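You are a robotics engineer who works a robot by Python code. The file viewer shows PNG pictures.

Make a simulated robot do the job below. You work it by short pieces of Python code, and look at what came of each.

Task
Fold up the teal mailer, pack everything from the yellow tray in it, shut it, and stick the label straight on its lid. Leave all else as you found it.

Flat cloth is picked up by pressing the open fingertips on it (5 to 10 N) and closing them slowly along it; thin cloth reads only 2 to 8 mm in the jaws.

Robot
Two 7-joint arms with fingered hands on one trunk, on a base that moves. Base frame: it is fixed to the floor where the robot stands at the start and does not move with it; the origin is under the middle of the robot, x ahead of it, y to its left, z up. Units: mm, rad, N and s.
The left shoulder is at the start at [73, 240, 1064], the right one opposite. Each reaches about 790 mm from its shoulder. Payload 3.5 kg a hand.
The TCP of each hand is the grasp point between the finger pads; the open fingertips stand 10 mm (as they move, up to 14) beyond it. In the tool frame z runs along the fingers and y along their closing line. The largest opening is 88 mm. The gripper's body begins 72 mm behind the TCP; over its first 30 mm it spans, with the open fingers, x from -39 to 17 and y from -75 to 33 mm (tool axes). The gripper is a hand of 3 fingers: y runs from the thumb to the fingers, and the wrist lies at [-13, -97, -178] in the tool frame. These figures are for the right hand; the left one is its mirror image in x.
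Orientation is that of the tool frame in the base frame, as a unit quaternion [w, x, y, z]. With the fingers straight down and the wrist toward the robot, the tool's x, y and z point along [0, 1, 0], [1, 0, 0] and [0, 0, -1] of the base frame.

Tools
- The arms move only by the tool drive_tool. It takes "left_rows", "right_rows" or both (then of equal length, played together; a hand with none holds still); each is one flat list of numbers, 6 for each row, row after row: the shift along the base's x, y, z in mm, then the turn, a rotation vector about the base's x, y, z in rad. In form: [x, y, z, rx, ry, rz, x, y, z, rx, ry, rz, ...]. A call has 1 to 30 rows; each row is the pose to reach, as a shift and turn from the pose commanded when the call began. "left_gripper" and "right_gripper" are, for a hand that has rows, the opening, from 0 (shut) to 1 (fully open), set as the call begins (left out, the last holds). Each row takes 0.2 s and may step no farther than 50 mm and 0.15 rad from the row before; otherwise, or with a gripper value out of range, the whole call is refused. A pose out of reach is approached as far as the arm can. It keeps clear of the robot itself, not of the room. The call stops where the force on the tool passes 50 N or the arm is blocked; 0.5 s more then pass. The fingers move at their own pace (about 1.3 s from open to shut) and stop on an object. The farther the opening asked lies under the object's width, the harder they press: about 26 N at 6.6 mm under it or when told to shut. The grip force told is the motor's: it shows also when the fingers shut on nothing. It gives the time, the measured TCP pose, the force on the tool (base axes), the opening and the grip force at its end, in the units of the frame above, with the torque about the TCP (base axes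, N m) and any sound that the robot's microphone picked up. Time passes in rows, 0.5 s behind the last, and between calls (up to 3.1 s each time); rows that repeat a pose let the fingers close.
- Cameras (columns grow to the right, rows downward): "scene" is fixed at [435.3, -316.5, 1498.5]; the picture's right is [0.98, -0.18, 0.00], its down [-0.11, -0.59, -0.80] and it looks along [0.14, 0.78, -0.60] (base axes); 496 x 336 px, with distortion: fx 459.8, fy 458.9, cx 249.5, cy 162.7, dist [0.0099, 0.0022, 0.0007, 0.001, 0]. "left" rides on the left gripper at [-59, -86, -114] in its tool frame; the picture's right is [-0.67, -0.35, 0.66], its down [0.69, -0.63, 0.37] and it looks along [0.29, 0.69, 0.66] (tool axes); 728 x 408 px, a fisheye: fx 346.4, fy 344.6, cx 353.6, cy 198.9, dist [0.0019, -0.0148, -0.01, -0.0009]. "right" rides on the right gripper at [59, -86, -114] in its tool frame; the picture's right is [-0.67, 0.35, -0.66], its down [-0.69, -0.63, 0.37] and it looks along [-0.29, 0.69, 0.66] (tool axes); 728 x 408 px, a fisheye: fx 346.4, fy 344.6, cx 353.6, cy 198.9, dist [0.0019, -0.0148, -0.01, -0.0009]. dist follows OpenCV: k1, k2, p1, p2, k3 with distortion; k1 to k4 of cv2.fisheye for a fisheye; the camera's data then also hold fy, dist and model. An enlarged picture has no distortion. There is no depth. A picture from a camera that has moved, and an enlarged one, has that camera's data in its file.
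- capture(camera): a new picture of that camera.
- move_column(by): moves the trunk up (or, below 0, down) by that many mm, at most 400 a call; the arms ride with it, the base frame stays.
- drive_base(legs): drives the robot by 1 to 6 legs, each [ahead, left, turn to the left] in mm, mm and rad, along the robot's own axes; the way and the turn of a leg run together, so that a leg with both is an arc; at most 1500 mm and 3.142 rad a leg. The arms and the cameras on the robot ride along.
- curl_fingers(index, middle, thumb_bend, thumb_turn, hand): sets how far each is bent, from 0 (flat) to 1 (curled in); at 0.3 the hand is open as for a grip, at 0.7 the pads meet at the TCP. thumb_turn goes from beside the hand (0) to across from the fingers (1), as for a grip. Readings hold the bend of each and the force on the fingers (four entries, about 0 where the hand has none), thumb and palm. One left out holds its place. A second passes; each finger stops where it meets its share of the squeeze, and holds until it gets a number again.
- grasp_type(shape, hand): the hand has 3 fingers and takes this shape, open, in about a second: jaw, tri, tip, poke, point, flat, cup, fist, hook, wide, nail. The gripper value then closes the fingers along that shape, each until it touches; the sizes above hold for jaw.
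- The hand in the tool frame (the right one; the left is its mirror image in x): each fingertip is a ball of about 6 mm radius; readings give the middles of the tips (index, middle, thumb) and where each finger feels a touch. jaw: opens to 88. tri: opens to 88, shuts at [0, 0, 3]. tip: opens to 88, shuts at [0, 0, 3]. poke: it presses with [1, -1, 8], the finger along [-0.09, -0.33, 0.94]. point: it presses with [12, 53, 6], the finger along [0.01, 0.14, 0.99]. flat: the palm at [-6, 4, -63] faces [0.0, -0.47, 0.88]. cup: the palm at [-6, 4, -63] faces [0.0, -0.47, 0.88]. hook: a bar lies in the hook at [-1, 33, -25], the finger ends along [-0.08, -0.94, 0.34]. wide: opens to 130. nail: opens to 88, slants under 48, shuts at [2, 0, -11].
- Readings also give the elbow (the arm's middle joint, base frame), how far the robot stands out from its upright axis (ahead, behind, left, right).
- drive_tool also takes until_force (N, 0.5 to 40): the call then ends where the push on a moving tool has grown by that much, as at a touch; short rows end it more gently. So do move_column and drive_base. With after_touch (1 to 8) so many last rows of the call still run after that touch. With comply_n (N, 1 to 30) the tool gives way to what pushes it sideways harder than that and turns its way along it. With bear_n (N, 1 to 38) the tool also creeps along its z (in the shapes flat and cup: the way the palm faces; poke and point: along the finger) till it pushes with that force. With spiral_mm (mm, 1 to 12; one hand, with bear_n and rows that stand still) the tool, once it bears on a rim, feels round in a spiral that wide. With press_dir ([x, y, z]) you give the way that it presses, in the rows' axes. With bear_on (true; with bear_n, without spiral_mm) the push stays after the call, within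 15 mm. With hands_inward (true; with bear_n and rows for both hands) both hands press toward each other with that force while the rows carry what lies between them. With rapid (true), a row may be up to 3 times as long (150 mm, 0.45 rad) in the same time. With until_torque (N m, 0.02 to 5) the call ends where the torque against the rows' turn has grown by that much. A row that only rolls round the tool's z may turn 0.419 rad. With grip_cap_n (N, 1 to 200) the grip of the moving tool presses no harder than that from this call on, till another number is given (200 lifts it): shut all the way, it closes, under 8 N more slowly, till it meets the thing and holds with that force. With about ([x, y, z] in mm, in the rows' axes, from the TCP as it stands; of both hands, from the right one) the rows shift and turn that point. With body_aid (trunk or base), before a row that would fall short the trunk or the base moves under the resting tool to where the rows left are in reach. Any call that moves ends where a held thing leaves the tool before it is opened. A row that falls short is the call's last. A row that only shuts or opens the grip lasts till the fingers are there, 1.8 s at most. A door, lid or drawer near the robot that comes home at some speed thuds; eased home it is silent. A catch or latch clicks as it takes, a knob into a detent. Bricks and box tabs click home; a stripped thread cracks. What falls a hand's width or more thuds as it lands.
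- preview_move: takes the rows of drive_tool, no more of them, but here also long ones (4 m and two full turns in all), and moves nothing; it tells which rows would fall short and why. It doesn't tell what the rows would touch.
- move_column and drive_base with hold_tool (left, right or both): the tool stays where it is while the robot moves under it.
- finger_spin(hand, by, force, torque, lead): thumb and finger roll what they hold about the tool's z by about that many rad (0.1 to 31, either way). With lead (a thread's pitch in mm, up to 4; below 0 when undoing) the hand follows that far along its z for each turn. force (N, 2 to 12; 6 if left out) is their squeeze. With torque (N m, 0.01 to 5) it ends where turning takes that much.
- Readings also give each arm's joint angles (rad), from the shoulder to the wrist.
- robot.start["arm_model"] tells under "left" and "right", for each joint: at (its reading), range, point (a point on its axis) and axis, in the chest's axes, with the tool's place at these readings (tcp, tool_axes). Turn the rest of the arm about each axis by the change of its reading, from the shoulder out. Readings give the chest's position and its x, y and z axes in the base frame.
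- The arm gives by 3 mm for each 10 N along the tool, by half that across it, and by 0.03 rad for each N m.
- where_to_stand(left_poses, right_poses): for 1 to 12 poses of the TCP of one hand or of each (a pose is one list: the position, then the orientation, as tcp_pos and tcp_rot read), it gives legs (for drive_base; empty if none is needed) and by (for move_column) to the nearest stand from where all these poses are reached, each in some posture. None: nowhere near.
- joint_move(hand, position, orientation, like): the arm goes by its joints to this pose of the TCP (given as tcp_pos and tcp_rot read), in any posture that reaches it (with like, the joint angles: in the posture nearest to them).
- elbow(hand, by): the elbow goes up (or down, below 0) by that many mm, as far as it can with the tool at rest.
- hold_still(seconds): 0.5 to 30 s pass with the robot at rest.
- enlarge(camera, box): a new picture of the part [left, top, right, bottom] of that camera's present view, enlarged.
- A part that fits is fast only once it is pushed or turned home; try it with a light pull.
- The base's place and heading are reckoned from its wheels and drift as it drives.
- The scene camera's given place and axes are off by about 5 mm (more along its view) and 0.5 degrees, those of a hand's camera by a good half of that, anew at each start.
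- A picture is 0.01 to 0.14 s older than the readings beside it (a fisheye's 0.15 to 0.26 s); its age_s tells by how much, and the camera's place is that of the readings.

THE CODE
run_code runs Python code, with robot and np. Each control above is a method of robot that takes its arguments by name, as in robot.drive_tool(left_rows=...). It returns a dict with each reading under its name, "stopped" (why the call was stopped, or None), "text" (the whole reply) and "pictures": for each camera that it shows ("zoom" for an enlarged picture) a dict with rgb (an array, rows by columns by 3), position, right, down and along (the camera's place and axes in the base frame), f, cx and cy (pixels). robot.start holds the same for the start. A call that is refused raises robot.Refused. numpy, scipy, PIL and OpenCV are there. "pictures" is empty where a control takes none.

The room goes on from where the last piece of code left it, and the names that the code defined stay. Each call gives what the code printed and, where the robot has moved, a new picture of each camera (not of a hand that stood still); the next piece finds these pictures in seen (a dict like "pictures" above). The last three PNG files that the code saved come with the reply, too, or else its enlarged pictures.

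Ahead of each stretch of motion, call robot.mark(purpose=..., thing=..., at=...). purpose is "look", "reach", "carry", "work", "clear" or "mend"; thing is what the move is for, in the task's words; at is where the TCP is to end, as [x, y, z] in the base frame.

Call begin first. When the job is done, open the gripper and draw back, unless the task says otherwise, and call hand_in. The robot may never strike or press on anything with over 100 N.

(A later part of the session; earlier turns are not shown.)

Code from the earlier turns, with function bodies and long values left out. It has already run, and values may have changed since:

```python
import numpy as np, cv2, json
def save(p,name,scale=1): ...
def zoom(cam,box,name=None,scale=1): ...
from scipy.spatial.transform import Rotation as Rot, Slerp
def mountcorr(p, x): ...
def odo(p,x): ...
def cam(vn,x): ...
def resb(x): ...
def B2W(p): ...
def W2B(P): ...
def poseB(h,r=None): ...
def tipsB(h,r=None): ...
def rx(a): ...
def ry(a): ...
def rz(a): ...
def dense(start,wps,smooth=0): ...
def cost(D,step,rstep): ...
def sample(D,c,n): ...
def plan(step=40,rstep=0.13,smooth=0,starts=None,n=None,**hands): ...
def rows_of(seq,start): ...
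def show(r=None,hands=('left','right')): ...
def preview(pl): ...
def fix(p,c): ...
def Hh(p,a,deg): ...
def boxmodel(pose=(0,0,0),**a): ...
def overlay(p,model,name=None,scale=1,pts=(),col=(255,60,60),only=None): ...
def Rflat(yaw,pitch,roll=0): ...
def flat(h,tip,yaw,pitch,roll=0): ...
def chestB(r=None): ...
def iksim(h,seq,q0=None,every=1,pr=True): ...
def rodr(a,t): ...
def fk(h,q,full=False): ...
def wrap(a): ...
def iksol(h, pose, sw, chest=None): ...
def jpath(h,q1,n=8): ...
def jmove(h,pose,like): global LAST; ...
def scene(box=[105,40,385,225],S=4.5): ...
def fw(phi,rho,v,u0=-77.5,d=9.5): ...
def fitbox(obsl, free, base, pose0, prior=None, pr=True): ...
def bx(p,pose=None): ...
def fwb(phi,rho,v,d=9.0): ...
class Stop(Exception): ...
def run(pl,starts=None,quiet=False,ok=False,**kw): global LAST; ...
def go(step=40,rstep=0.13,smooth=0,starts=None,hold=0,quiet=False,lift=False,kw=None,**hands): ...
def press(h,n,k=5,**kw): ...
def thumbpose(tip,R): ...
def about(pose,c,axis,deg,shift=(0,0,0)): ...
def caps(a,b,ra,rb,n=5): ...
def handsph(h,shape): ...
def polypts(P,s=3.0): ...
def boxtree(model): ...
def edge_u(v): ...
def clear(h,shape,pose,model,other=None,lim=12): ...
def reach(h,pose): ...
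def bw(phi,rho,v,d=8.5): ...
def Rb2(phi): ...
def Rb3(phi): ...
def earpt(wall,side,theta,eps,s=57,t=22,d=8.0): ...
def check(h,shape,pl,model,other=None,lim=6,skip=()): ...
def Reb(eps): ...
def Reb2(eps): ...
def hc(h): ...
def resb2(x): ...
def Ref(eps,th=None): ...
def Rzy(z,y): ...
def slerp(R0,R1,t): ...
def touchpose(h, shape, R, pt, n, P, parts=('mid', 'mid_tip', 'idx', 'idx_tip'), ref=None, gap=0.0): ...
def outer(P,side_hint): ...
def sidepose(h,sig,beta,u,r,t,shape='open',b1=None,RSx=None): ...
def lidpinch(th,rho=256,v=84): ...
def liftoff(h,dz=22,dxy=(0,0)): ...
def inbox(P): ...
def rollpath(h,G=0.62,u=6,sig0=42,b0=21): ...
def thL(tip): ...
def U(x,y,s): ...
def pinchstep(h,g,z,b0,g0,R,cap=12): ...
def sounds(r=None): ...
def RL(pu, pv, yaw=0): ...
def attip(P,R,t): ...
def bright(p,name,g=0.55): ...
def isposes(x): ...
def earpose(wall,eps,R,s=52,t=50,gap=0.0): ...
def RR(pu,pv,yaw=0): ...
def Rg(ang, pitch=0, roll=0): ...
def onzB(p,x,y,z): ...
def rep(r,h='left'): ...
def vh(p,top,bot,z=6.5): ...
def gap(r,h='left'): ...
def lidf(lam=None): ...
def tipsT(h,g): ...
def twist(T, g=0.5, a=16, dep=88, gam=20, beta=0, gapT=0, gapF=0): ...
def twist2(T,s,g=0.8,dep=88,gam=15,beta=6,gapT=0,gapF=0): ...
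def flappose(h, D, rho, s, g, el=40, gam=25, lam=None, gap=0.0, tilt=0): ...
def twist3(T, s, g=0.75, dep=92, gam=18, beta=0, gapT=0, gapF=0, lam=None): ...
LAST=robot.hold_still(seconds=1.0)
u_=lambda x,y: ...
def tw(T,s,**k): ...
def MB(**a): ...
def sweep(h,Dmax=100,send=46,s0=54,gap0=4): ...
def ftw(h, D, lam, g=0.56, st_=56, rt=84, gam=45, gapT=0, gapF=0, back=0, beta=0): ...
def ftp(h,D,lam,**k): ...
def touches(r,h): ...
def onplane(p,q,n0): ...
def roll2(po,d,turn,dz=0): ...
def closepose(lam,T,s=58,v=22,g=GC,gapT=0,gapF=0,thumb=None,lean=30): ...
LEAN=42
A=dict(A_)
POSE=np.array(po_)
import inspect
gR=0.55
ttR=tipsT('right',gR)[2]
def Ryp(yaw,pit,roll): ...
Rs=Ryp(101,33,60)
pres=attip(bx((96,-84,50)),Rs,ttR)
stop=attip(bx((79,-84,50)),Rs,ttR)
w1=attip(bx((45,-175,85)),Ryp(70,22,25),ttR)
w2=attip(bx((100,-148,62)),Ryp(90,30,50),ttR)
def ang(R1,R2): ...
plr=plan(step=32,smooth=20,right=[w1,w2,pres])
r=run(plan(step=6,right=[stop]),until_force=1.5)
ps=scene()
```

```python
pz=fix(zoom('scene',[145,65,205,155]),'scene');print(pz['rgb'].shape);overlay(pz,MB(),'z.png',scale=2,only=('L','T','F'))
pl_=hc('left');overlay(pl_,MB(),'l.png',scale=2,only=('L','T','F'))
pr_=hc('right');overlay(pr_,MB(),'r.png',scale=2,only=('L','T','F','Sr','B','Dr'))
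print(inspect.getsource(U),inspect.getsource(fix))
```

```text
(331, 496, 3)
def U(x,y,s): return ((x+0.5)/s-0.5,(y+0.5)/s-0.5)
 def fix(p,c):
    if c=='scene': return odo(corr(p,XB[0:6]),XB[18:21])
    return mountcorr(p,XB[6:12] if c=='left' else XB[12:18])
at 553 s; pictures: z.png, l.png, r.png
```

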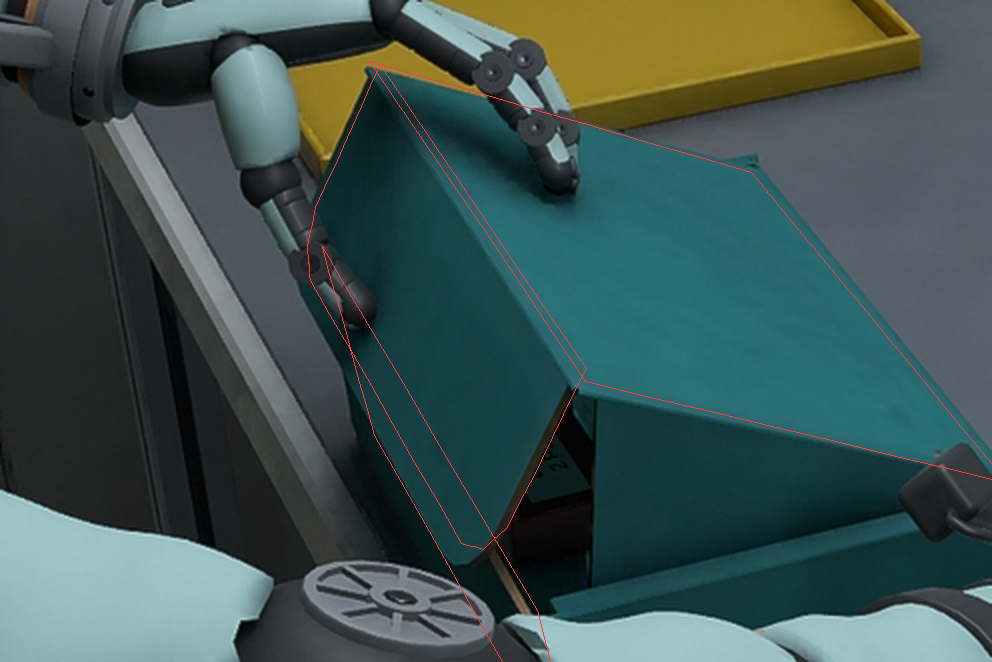

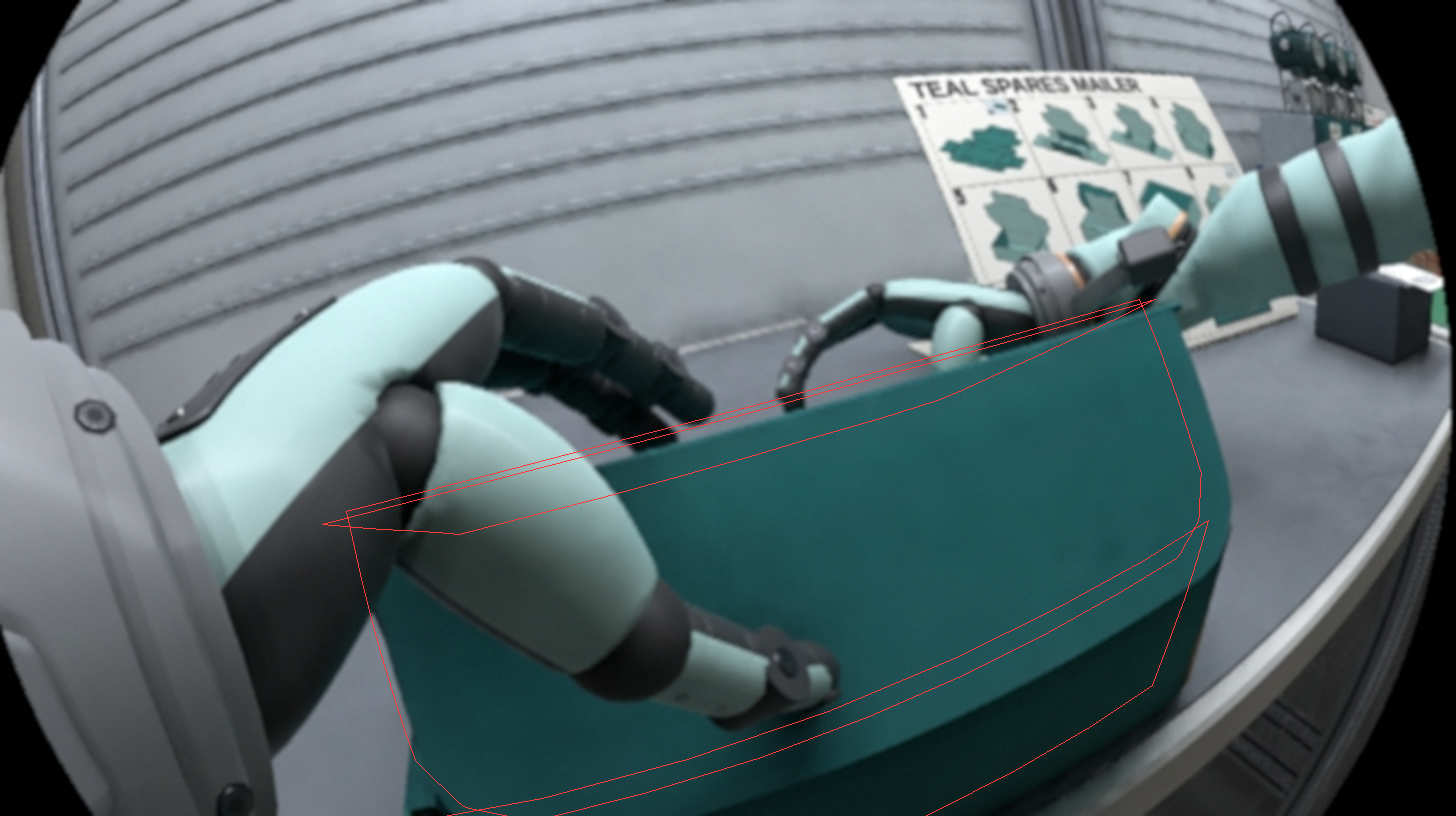

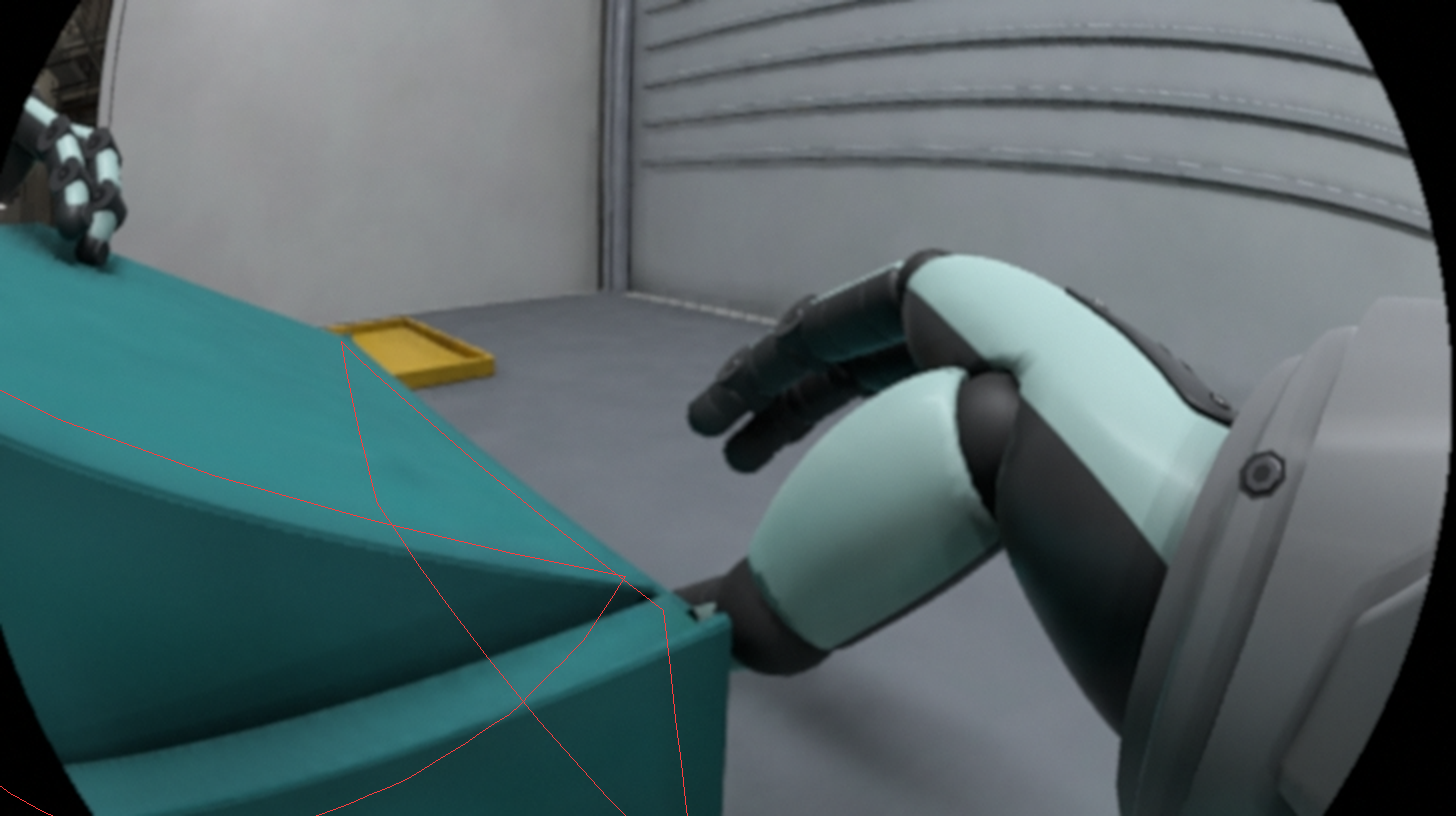

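```python
obs=[(pz,'L',2,*U(370,69,2)),(pz,'L',3,*U(580,392,2)),(pz,'T',0,*U(572,385,2)),(pz,'T',7,*U(497,540,2)),(pz,'T',5,*U(455,560,2)),(pz,'Sl',2,*U(755,158,2)),
     (pr_,'Sr',2,*U(722,620,2)),(pr_,'L',0,*U(660,594,2)),(pr_,'Sl',2,*U(329,329,2)),
     (pl_,'L',3,*U(1176,309,2)),(pl_,'T',7,*U(1228,530,2))]
A0=dict(A);A0.update(B=91,F=86.8,L=62)
po,a=fitbox(obs,['L','T'],A0,POSE)
po2,a2=fitbox(obs,['L','T','B'],A0,POSE)
m=boxmodel(po,**a)
overlay(pz,m,'z.png',scale=2,only=('L','T','F','Sl','Sr'));overlay(pl_,m,'l.png',scale=2,only=('L','T','F'))
print(m['T'][4:6].round(1),m['F'][2:].round(1),m['L'].round(1));print(tipsB('left').round(1),touches(LAST,'left'))
```

```text
pose [-55.7 -14.4   0.4] {'F': 86.8, 'B': 91.0, 'L': 63.3, 'EFr': 90.0, 'Dr': 95.1, 'Dl': 86.9, 'EBr': 90.0, 'EBl': 90.0, 'Sr': 90.0, 'Ir': 180.0, 'I1r': 90.0, 'Sl': 90.0, 'EFl': 90.0, 'Il': 180.0, 'I1l': 90.0, 'T': 83.1} res [  0.   6.   0.   7.   4.   4.   0.   4.  -2.   2.   2.   0.  -8.  -5.  -4.   5.  12.   4.  -3.   4.  -6. -20.]
pose [-55.5 -14.4   0.4] {'F': 86.8, 'B': 91.2, 'L': 63.0, 'EFr': 90.0, 'Dr': 95.1, 'Dl': 86.9, 'EBr': 90.0, 'EBl': 90.0, 'Sr': 90.0, 'Ir': 180.0, 'I1r': 90.0, 'Sl': 90.0, 'EFl': 90.0, 'Il': 180.0, 'I1l': 90.0, 'T': 83.2} res [ -0.   6.   0.   7.   4.   4.   0.   4.  -2.   2.   2.   0.  -8.  -5.  -4.   5.  12.   4.  -3.   4.  -6. -20.]
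[[-151.    69.9   79.1]
 [-149.8 -100.1   79.1]] [[-135.9  103.    77. ]
 [-134.2 -133.    77. ]] [[  19.7 -124.4   74.9]
 [  18.    96.6   74.9]
 [-114.6   95.6  138.8]
 [-113.  -125.4  138.8]]
[[ -76.    10.8  137. ]
 [ -73.6   23.   129.7]
 [-143.5   13.3  103.5]] [None, array([-74.7749,  23.1605, 125.6598]), array([-139.9584,   12.5368,   99.7371])]
at 553 s; pictures: z.png, l.png
```

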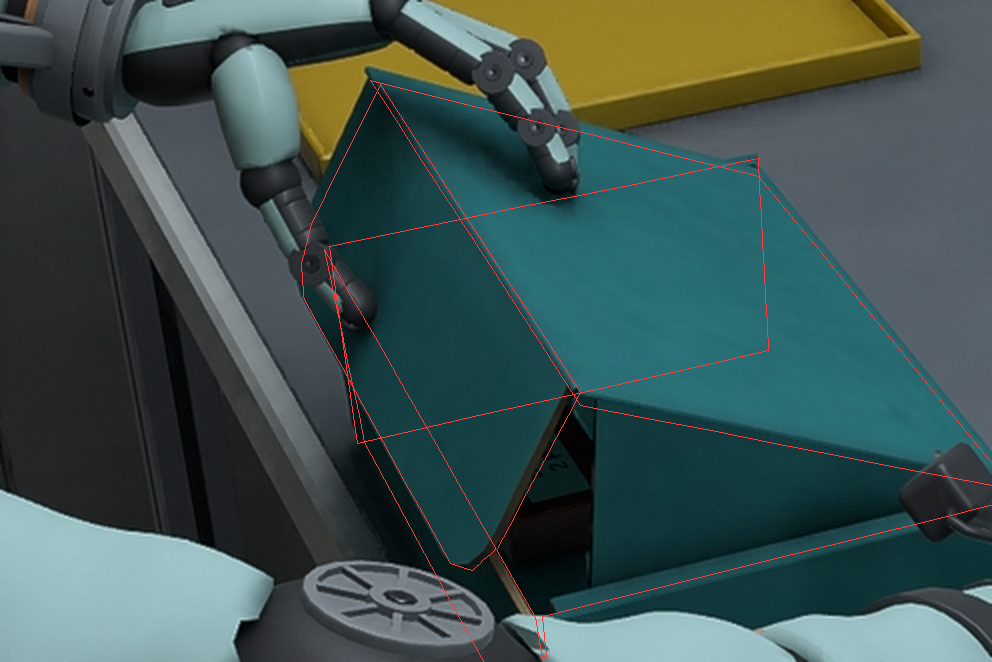

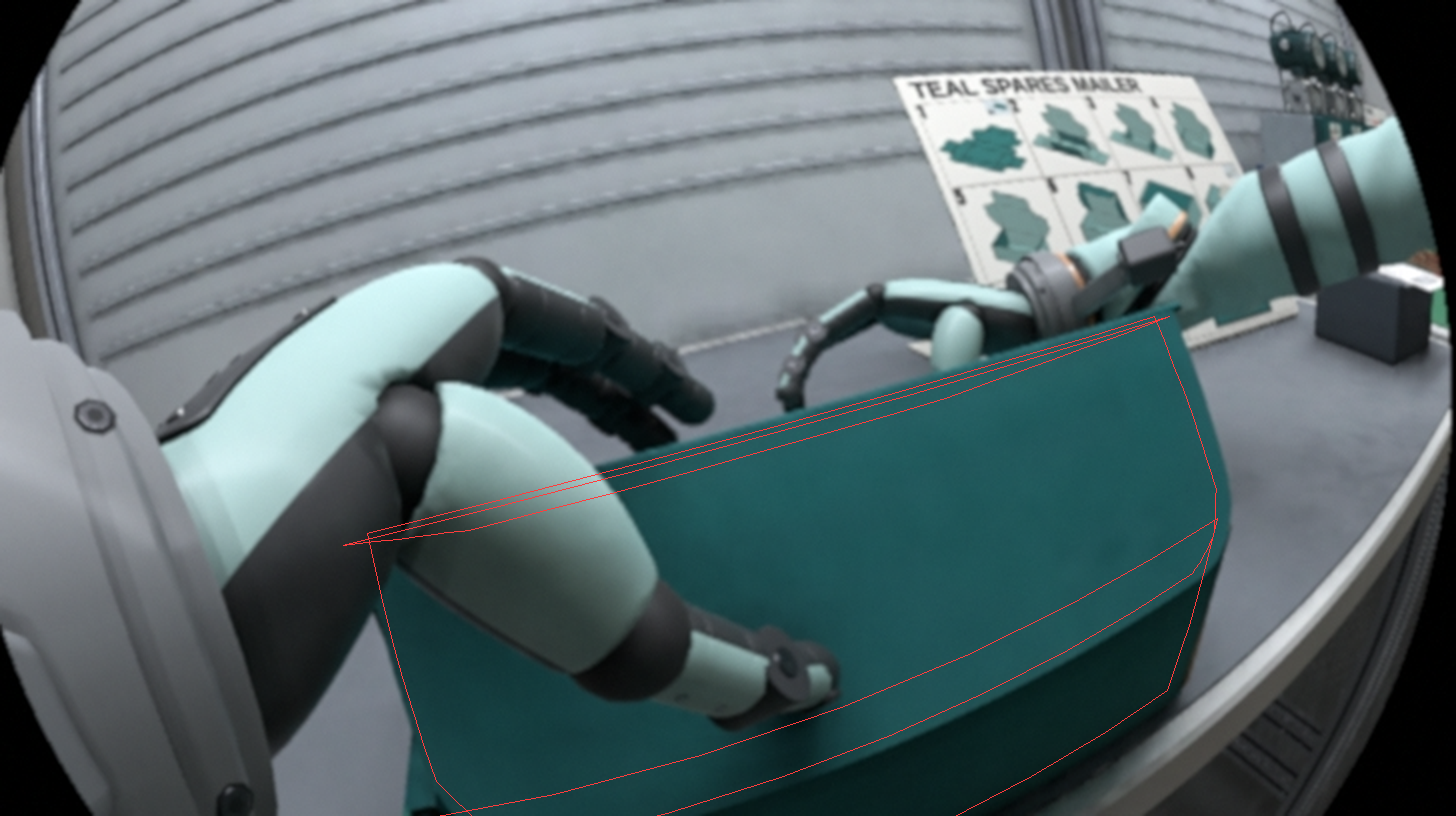

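```python
POSE=np.array([-55.5,-13.5,0.4]);A.update(B=91,F=86.8,L=62,T=85.5)
c0=closepose(153,85.5,s=52,v=26.5,g=0.72,lean=LEAN);print(c0[0][0].round(1),c0[1:],poseB('left')[0].round(1),np.degrees(ang(c0[0][1],poseB('left')[1])))
wps=[closepose(l,t,s=52,v=26.5,g=0.72,lean=LEAN,gapF=1.5) for l,t in((149,88),(146.5,93),(146,100),(147,107))]
for w in wps: print(w[0][0].round(1),w[1:],(w[0][0]+w[0][1]@tipsT('left',0.72)[2]).round(1),reach('left',w[0]))
pll=plan(step=4,rstep=0.05,smooth=4,left=[w[0] for w in wps]);preview(pll)
check('left',0.72,[wps[-1][0]],MB(L=56,T=107),(gR,poseB('right')),4)
```

```text
[-114.5   13.6  121.4] (np.float64(111.87807393229889), np.float64(29.000000000001123)) [-110.2   16.2  121.4] 4.4491495173760125
[-110.    13.7  130.4] (np.float64(112.13490017013693), np.float64(27.4000000000011)) [-143.1   12.4  111.9] 294
[-104.3   13.7  133.5] (np.float64(108.55176653222733), np.float64(25.800000000001077)) [-137.9   12.4  115.9] 299
[-98.7  13.7 130.9] (np.float64(102.4551537160167), np.float64(25.600000000001078)) [-132.4   12.5  113.5] 305
[-93.7  13.8 125.3] (np.float64(95.19704304428485), np.float64(25.800000000001077)) [-127.4   12.5  107.8] 311
8 rows: every row is in reach
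left fingertips at the last pose, as now bent (base frame): [[473.0, 635.0, 1005.0], [474.0, 647.0, 997.0], [407.0, 625.0, 970.0]]
left 0 311 ['mid_tip-L 2', 'th_tip-T 3']
at 553 s; pictures: scene
```

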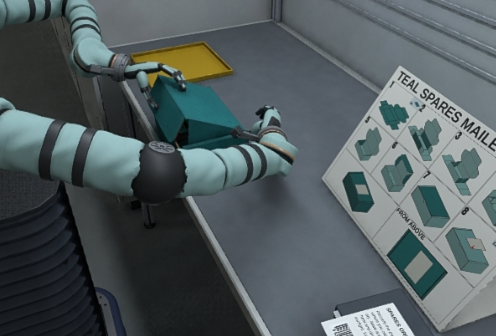

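```python
wps=[closepose(l,t,s=52,v=28,g=0.72,lean=LEAN,gapF=1.0,gapT=-2) for l,t in((149,88),(146.5,93),(146,100),(147,106))]
pll=plan(step=4,rstep=0.05,smooth=4,left=[w[0] for w in wps])
robot.mark(purpose='work',thing='teal mailer (tuck flap into the front wall)',at=B2W(wps[-1][0][0]).round(0).tolist())
r=run(pll);rep(r,'left');rep(r,'right');print(touches(r,'left'))
pz=fix(zoom('scene',[145,65,205,155]),'scene');overlay(pz,MB(L=56,T=106),'z.png',scale=2,only=('L','T','F'))
pl_=hc('left');overlay(pl_,MB(L=56,T=106),'l.png',scale=2,only=('L','T','F'))
```

```text
t 554.7 stopped None []
left tcp [-93.6  17.  126.8] y [0.91 0.01 0.41] z [ 0.31 -0.67 -0.67] F [-2.8  1.3  2. ] w 62.7 ff [0.0, 0.0, 0.1, 0.0, 3.9, 0.1]
   tips [[-59.4, 10.2, 142.0], [-55.4, 22.1, 135.1], [-127.2, 15.3, 109.3]] q [1.292, 1.012, -1.401, 2.302, 0.244, -1.141, 2.587] elbow [-258.  425.  259.]
  >> ['left_touch: [-, -, [1.6, -34.6, 4.6]]', 'right_touch: [-, -, [4.1, -42.3, -14.6]]', "left joints allow a turn about the tool's z of: [1.047, -1.222]"]
t 554.7 stop None tcp [-93.6  17.  126.8] w 62.7 gf 0.0 ff [0.0, 0.0, 0.1, 0.0, 3.9, 0.1] F [-2.8  1.3  2. ]
    tips [[-5.0, 37.3, 4.9], [9.1, 38.2, 2.8], [0.3, -37.9, 2.4]] B z [142.  135.1 109.3] ['left_touch: [-, -, [1.6, -34.6, 4.6]]']
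t 554.7 stop None tcp [ 58.4 -84.1  62.8] w 47.4 gf 0.1 ff [0.0, 0.0, 0.0, 0.0, 2.9, 0.0] F [ 3.2 -1.5  0.5]
    tips [[4.8, 30.4, 3.5], [-9.2, 30.3, 2.9], [-0.5, -29.4, 1.8]] B z [77.  67.1 49.2] ['right_touch: [-, -, [4.1, -42.3, -14.6]]']
[None, None, array([-123.1885,   14.8556,  108.4101])]
at 555 s; pictures: scene, left, z.png, l.png
```

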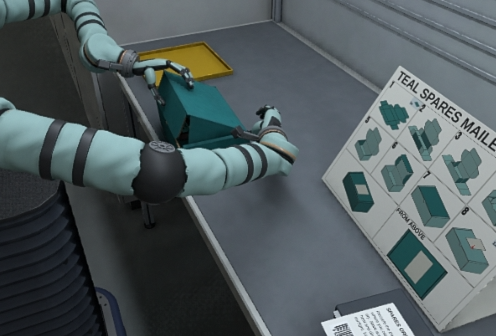

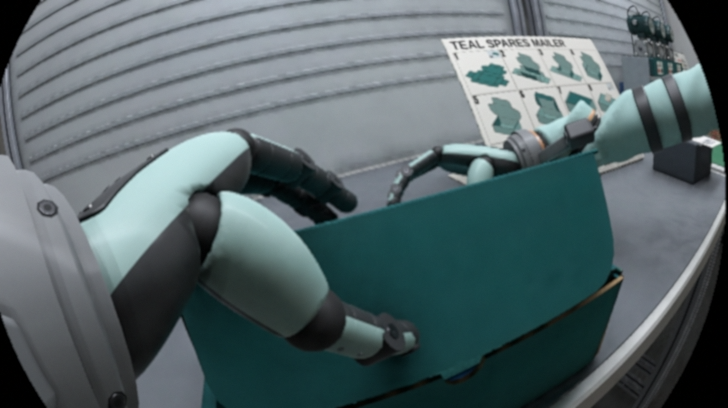

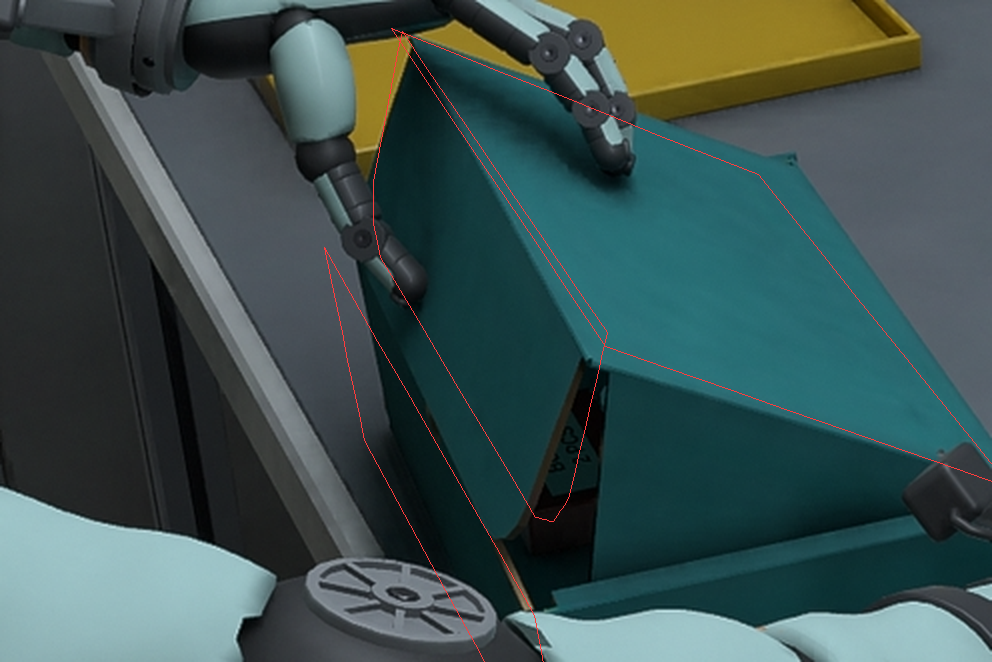

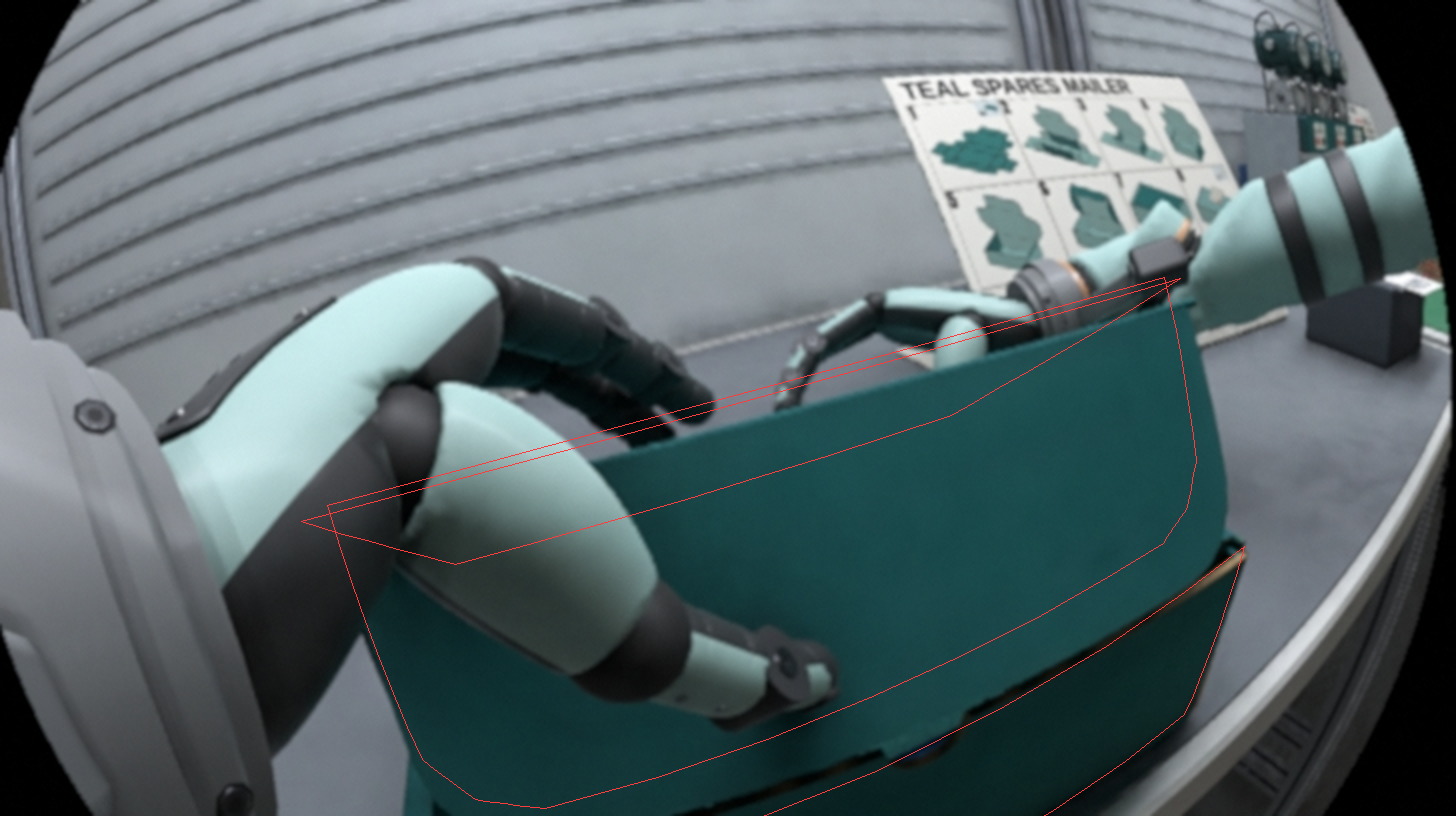

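```python
pr_=hc('right');save(pr_,'r.png',2)
pz=fix(zoom('scene',[145,60,205,150]),'scene');save(pz,'z.png',2)
pq=fix(zoom('left',[400,270,520,400]),'left');save(pq,'q.png',1.5)
```

```text
at 555 s; pictures: r.png, z.png, q.png
```

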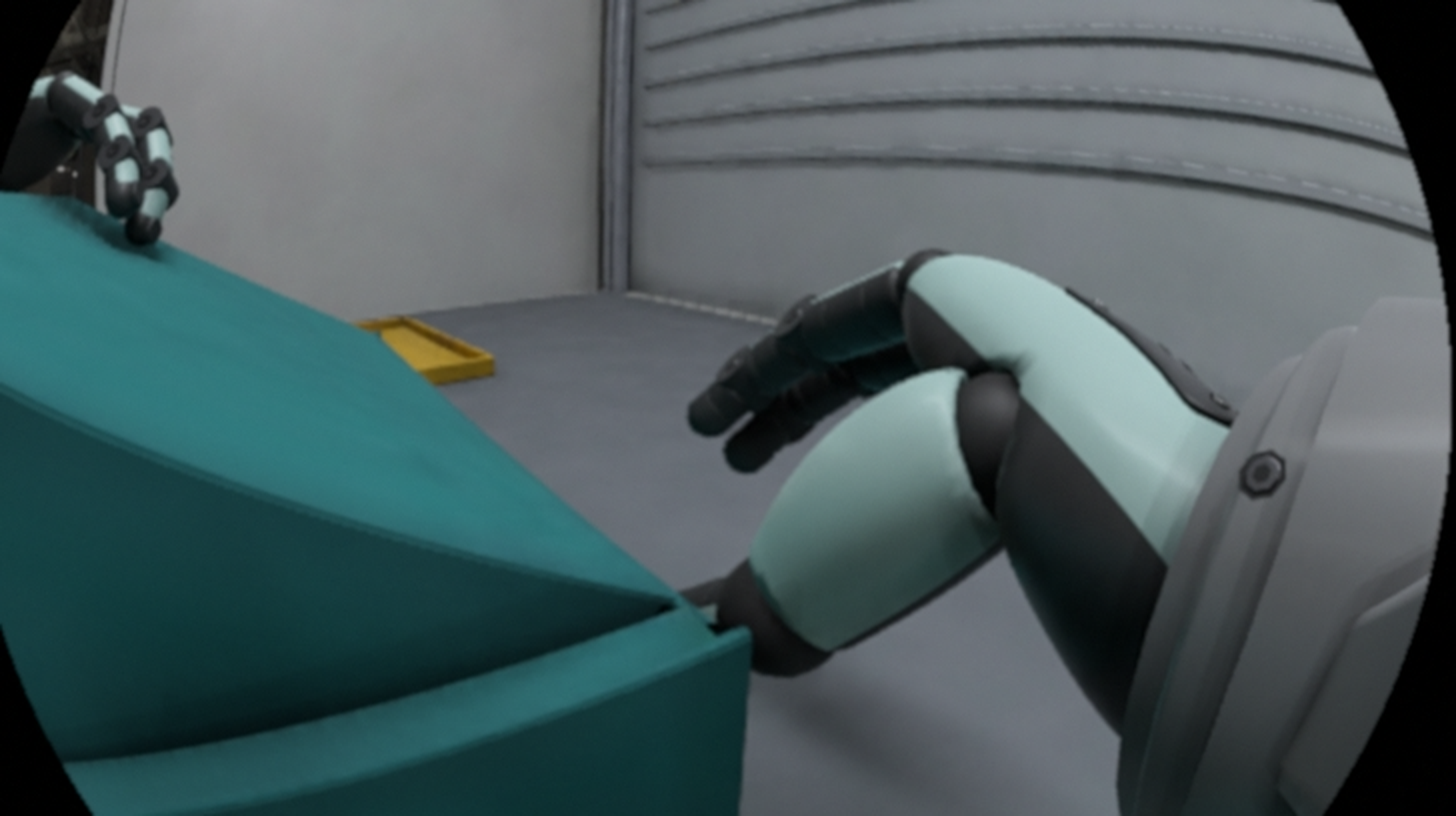

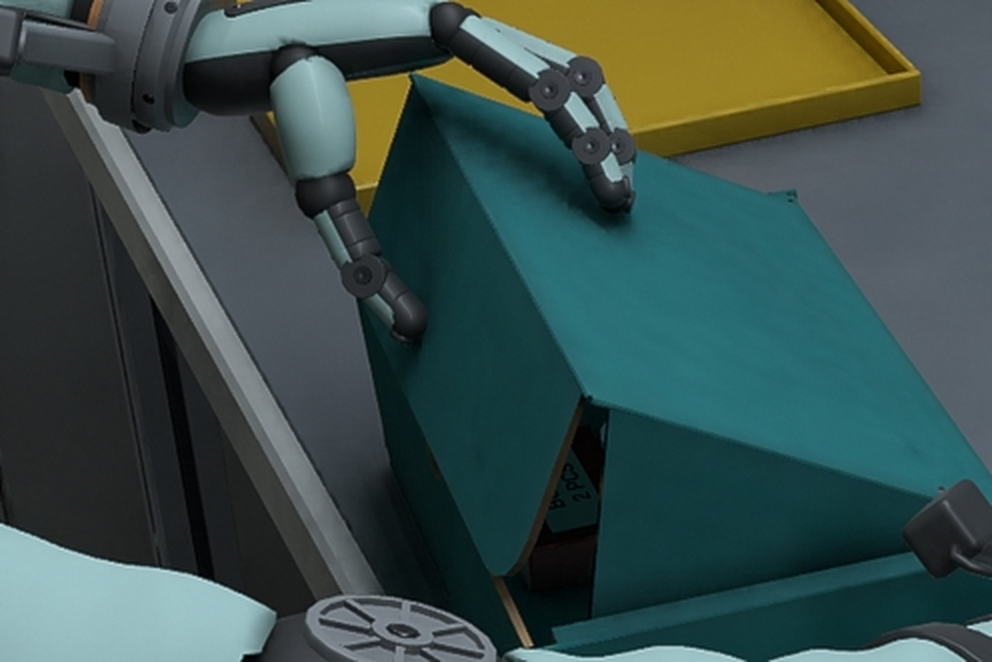

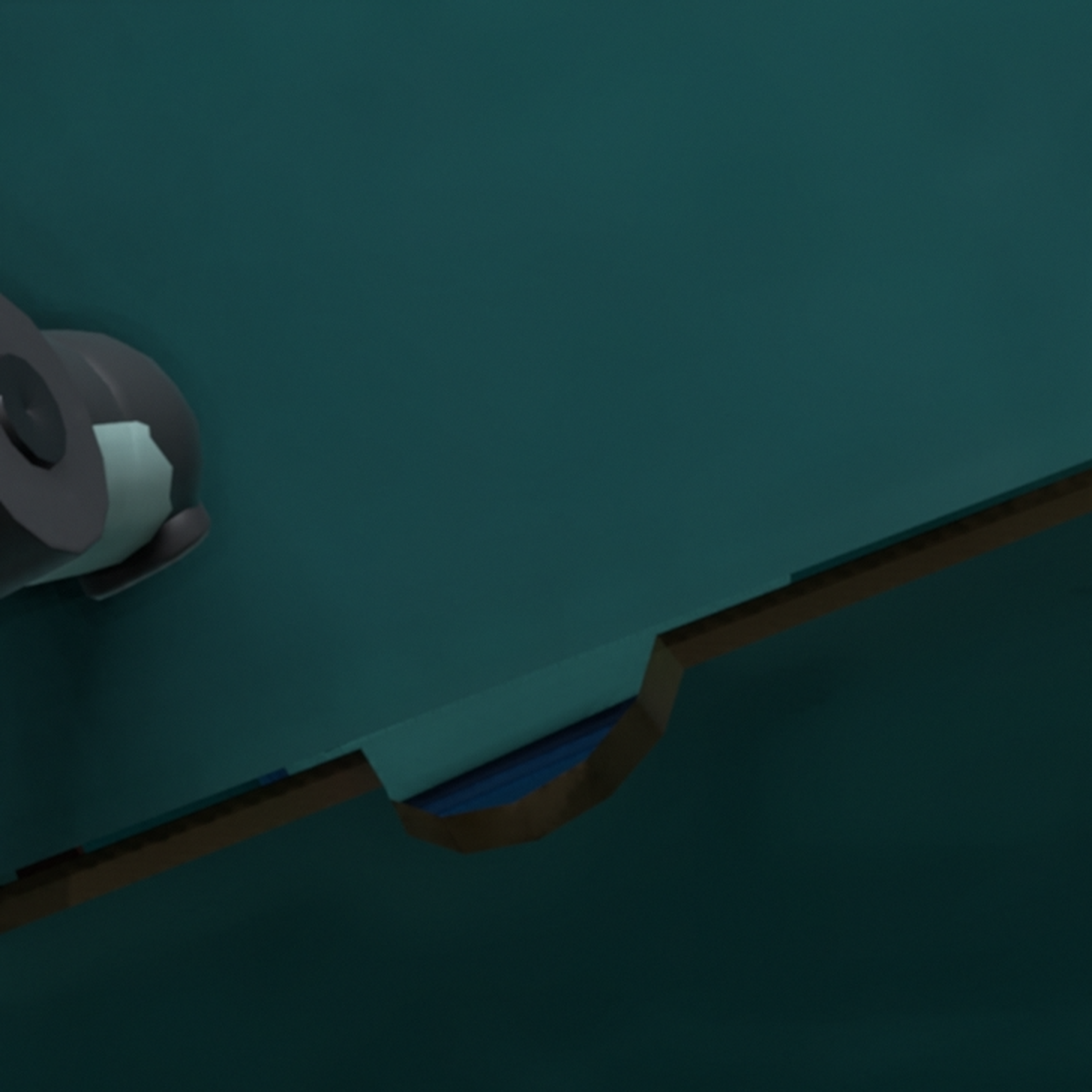

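```python
obs=[(pz,'L',2,*U(414,78,2)),(pz,'L',3,*U(592,402,2)),(pz,'T',0,*U(585,398,2)),(pz,'T',7,*U(527,552,2)),(pz,'T',5,*U(494,575,2)),(pz,'Sl',2,*U(793,192,2)),
     (pr_,'Sr',2,*U(742,633,2)),(pr_,'L',0,*U(676,602,2)),(pr_,'Sl',2,*U(361,326,2)),
     (pl_,'L',3,*U(1192,306,2)),(pl_,'T',7,*U(1226,520,2)),(pl_,'F',3,*U(1242,552,2))]
A0=dict(A);A0.update(B=91,F=86.8,L=58,T=95)
po,a=fitbox(obs,['L','T'],A0,POSE)
m=boxmodel(po,**a)
overlay(pz,m,'z.png',scale=2,only=('L','T','F','Sl','Sr'));overlay(pq,m,'q.png',scale=1.5,only=('T','F'))
POSE=po;A=a
print(inbox(m['T'][4:6]).round(1),inbox(m['F'][2:]).round(1),inbox(m['L']).round(1));print(inbox(tipsB('left')).round(1),inbox(touches(LAST,'left')[2]),inbox(touches(LAST,'right')[2]))
```

```text
pose [-49.  -16.6  -2.5] {'F': 86.8, 'B': 91.0, 'L': 60.0, 'EFr': 90.0, 'Dr': 95.1, 'Dl': 86.9, 'EBr': 90.0, 'EBl': 90.0, 'Sr': 90.0, 'Ir': 180.0, 'I1r': 90.0, 'Sl': 90.0, 'EFl': 90.0, 'Il': 180.0, 'I1l': 90.0, 'T': 92.7} res [  1.   4.   1.   6.   6.   1.   1.   4.  -2.   0.   2.   2.  -8.  -7.  -3.   5.  10.   3.   0.   3.  -1. -13.  -0.  -3.]
[[-84.  85.  83.]
 [-84. -85.  83.]] [[ -79.4  118.    77. ]
 [ -79.4 -118.    77. ]] [[  74.4 -110.5   75. ]
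 [  74.4  110.5   75. ]
 [ -54.3  110.5  146.4]
 [ -54.3 -110.5  146.4]]
[[-11.6  26.3 142. ]
 [ -8.1  38.4 135.1]
 [-79.5  28.5 109.3]] [-75.4828  28.1823 108.4101] [ 77.8559 -93.1856  56.1716]
at 555 s; pictures: z.png, q.png
```

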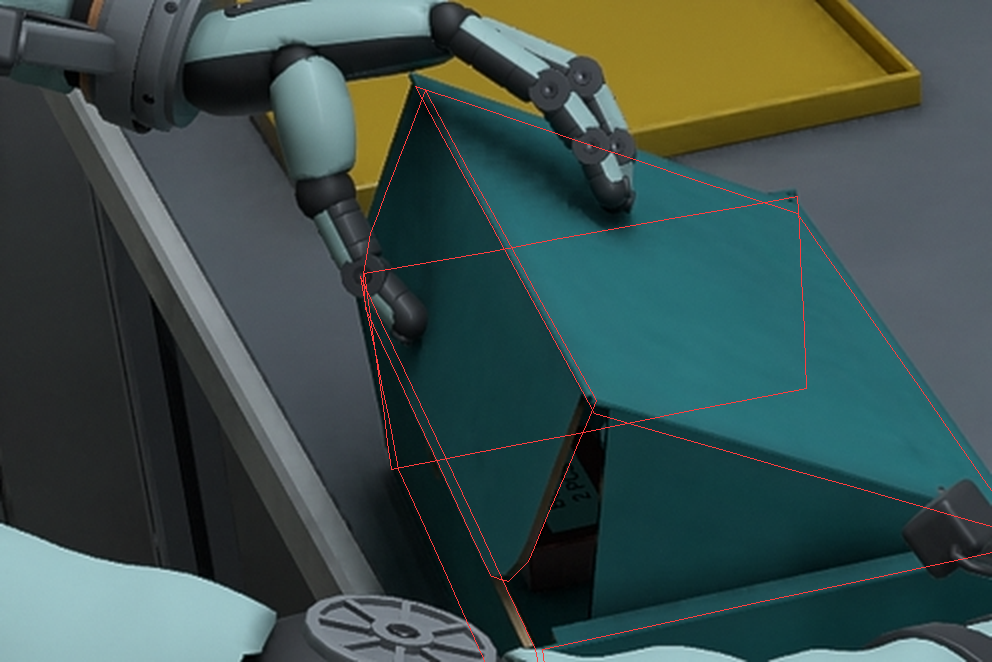

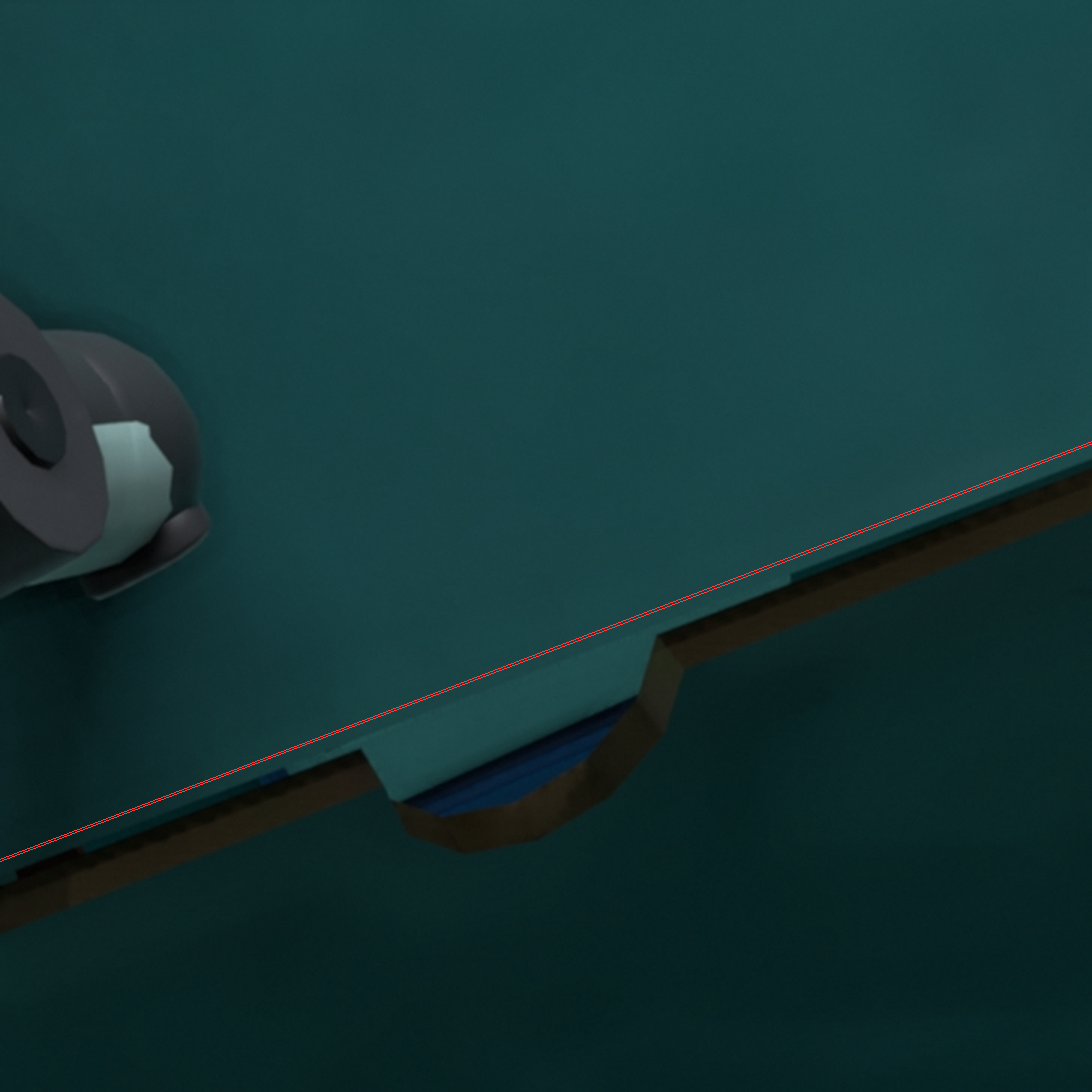

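```python
def pinchpose(th,mid,R0):
    # th, mid: (u,z) of the tips in box axes; keeps the thumb's v
    global gsel
    ev=rz(POSE[2])[:,1];best=None
    for g in np.arange(0.4,0.8,0.002):
        ti,tm,tt=tipsT('left',float(g));d=(R0@(tm-tt))@rz(POSE[2]);e=abs(np.hypot(d[0],d[2])-np.hypot(mid[0]-th[0],mid[1]-th[1]))
        if best is None or e<best[0]: best=(e,g,d,tt)
    _,g,d,tt=best;da=np.arctan2(mid[1]-th[1],mid[0]-th[0])-np.arctan2(d[2],d[0])
    R=Rot.from_rotvec(-ev*da).as_matrix()@R0
    return attip(bx((th[0],vth,th[1])),R,tt),round(float(g),3),np.degrees(da)
vth=inbox(tipsB('left')[2])[1];R0=poseB('left')[1]
print(pinchpose((-79.5,109.3),(-8.1,135.1),R0),poseB('left')[0])
s1,g1,d1=pinchpose((-78.2,116.3),(-5.5,132.5),R0);s2,g2,d2=pinchpose((-68.2,112),(-9.3,135.2),R0)
print(s1[0].round(1),g1,d1,s2[0].round(1),g2,d2)
```

```text
((array([-93.1616,  16.6434, 126.5321]), array([[ 0.2803,  0.9053,  0.3191],
       [ 0.7416,  0.0068, -0.6708],
       [-0.6094,  0.4247, -0.6695]])), 0.724, np.float64(0.697837408359562)) [-93.5545  16.9807 126.8   ]
[-90.7  16.5 128.9] 0.706 -6.516676362691289 [-88.3  16.3 128. ] 0.578 3.190978710651174
at 555 s; pictures: none, as the robot has not moved
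```

```python
robot.mark(purpose='work',thing='teal mailer (tuck flap into the front wall)',at=B2W(s2[0]).round(0).tolist())
r=run(plan(n=2,left=[s1]),quiet=True);rep(r,'left')
r=run(plan(n=2,left=[s2]),left_gripper=0.58,grip_cap_n=12);rep(r,'left');rep(r,'right');print(inbox(tipsB('left')).round(1))
pz=fix(zoom('scene',[145,60,205,150]),'scene');overlay(pz,MB(L=56.5,T=107),'z.png',scale=2,only=('L','T','F'))
pl_=hc('left');save(pl_,'l.png',2)
```

```text
t 555.8 stop None tcp [-89.8  15.5 127.9] w 64.6 gf 0.1 ff [0.0, 0.7, 0.0, 0.0, 3.1, 0.0] F [-3.5  1.6  1.3]
    tips [[-5.0, 37.3, 4.9], [9.1, 38.2, 2.8], [1.1, -39.3, 1.9]] B z [139.  131.9 113.8] ['left_touch: [-, [10.6, 33.6, 6.1], [2.7, -36.0, 4.5]]']
t 556.7 stopped None []
left tcp [-88.5  16.4 128.1] y [0.89 0.01 0.46] z [ 0.35 -0.67 -0.66] F [-4.2  2.   1.6] w 60.7 ff [0.0, 0.1, 0.0, 0.1, 3.9, 0.1]
   tips [[-60.7, 10.0, 143.2], [-53.4, 21.6, 136.9], [-121.5, 13.2, 108.4]] q [1.272, 1.002, -1.398, 2.292, 0.182, -1.148, 2.587] elbow [-259.  425.  252.]
  >> ['left_touch: [-, -, [1.3, -35.4, 6.3]]', 'right_touch: [-, -, [4.2, -42.4, -14.6]]', "left joints allow a turn about the tool's z of: [0.873, -1.222]"]
t 556.7 stop None tcp [-88.5  16.4 128.1] w 60.7 gf 5.0 ff [0.0, 0.1, 0.0, 0.1, 3.9, 0.1] F [-4.2  2.   1.6]
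    tips [[-5.4, 31.5, 4.0], [9.2, 35.2, 2.9], [-0.6, -38.4, 3.6]] B z [143.2 136.9 108.4] ['left_touch: [-, -, [1.3, -35.4, 6.3]]']
t 556.7 stop None tcp [ 58.2 -84.5  63.1] w 48.1 gf 0.1 ff [0.0, 0.0, 0.1, 0.1, 2.8, 0.1] F [ 2.8 -0.9  0. ]
    tips [[4.8, 30.4, 3.5], [-9.2, 30.3, 2.9], [0.3, -30.5, 1.7]] B z [77.3 67.4 49.7] ['right_touch: [-, -, [4.2, -42.4, -14.6]]']
[[-12.9  26.  143.2]
 [ -6.1  38.  136.9]
 [-73.7  26.6 108.4]]
at 557 s; pictures: scene, left, z.png, l.png
```

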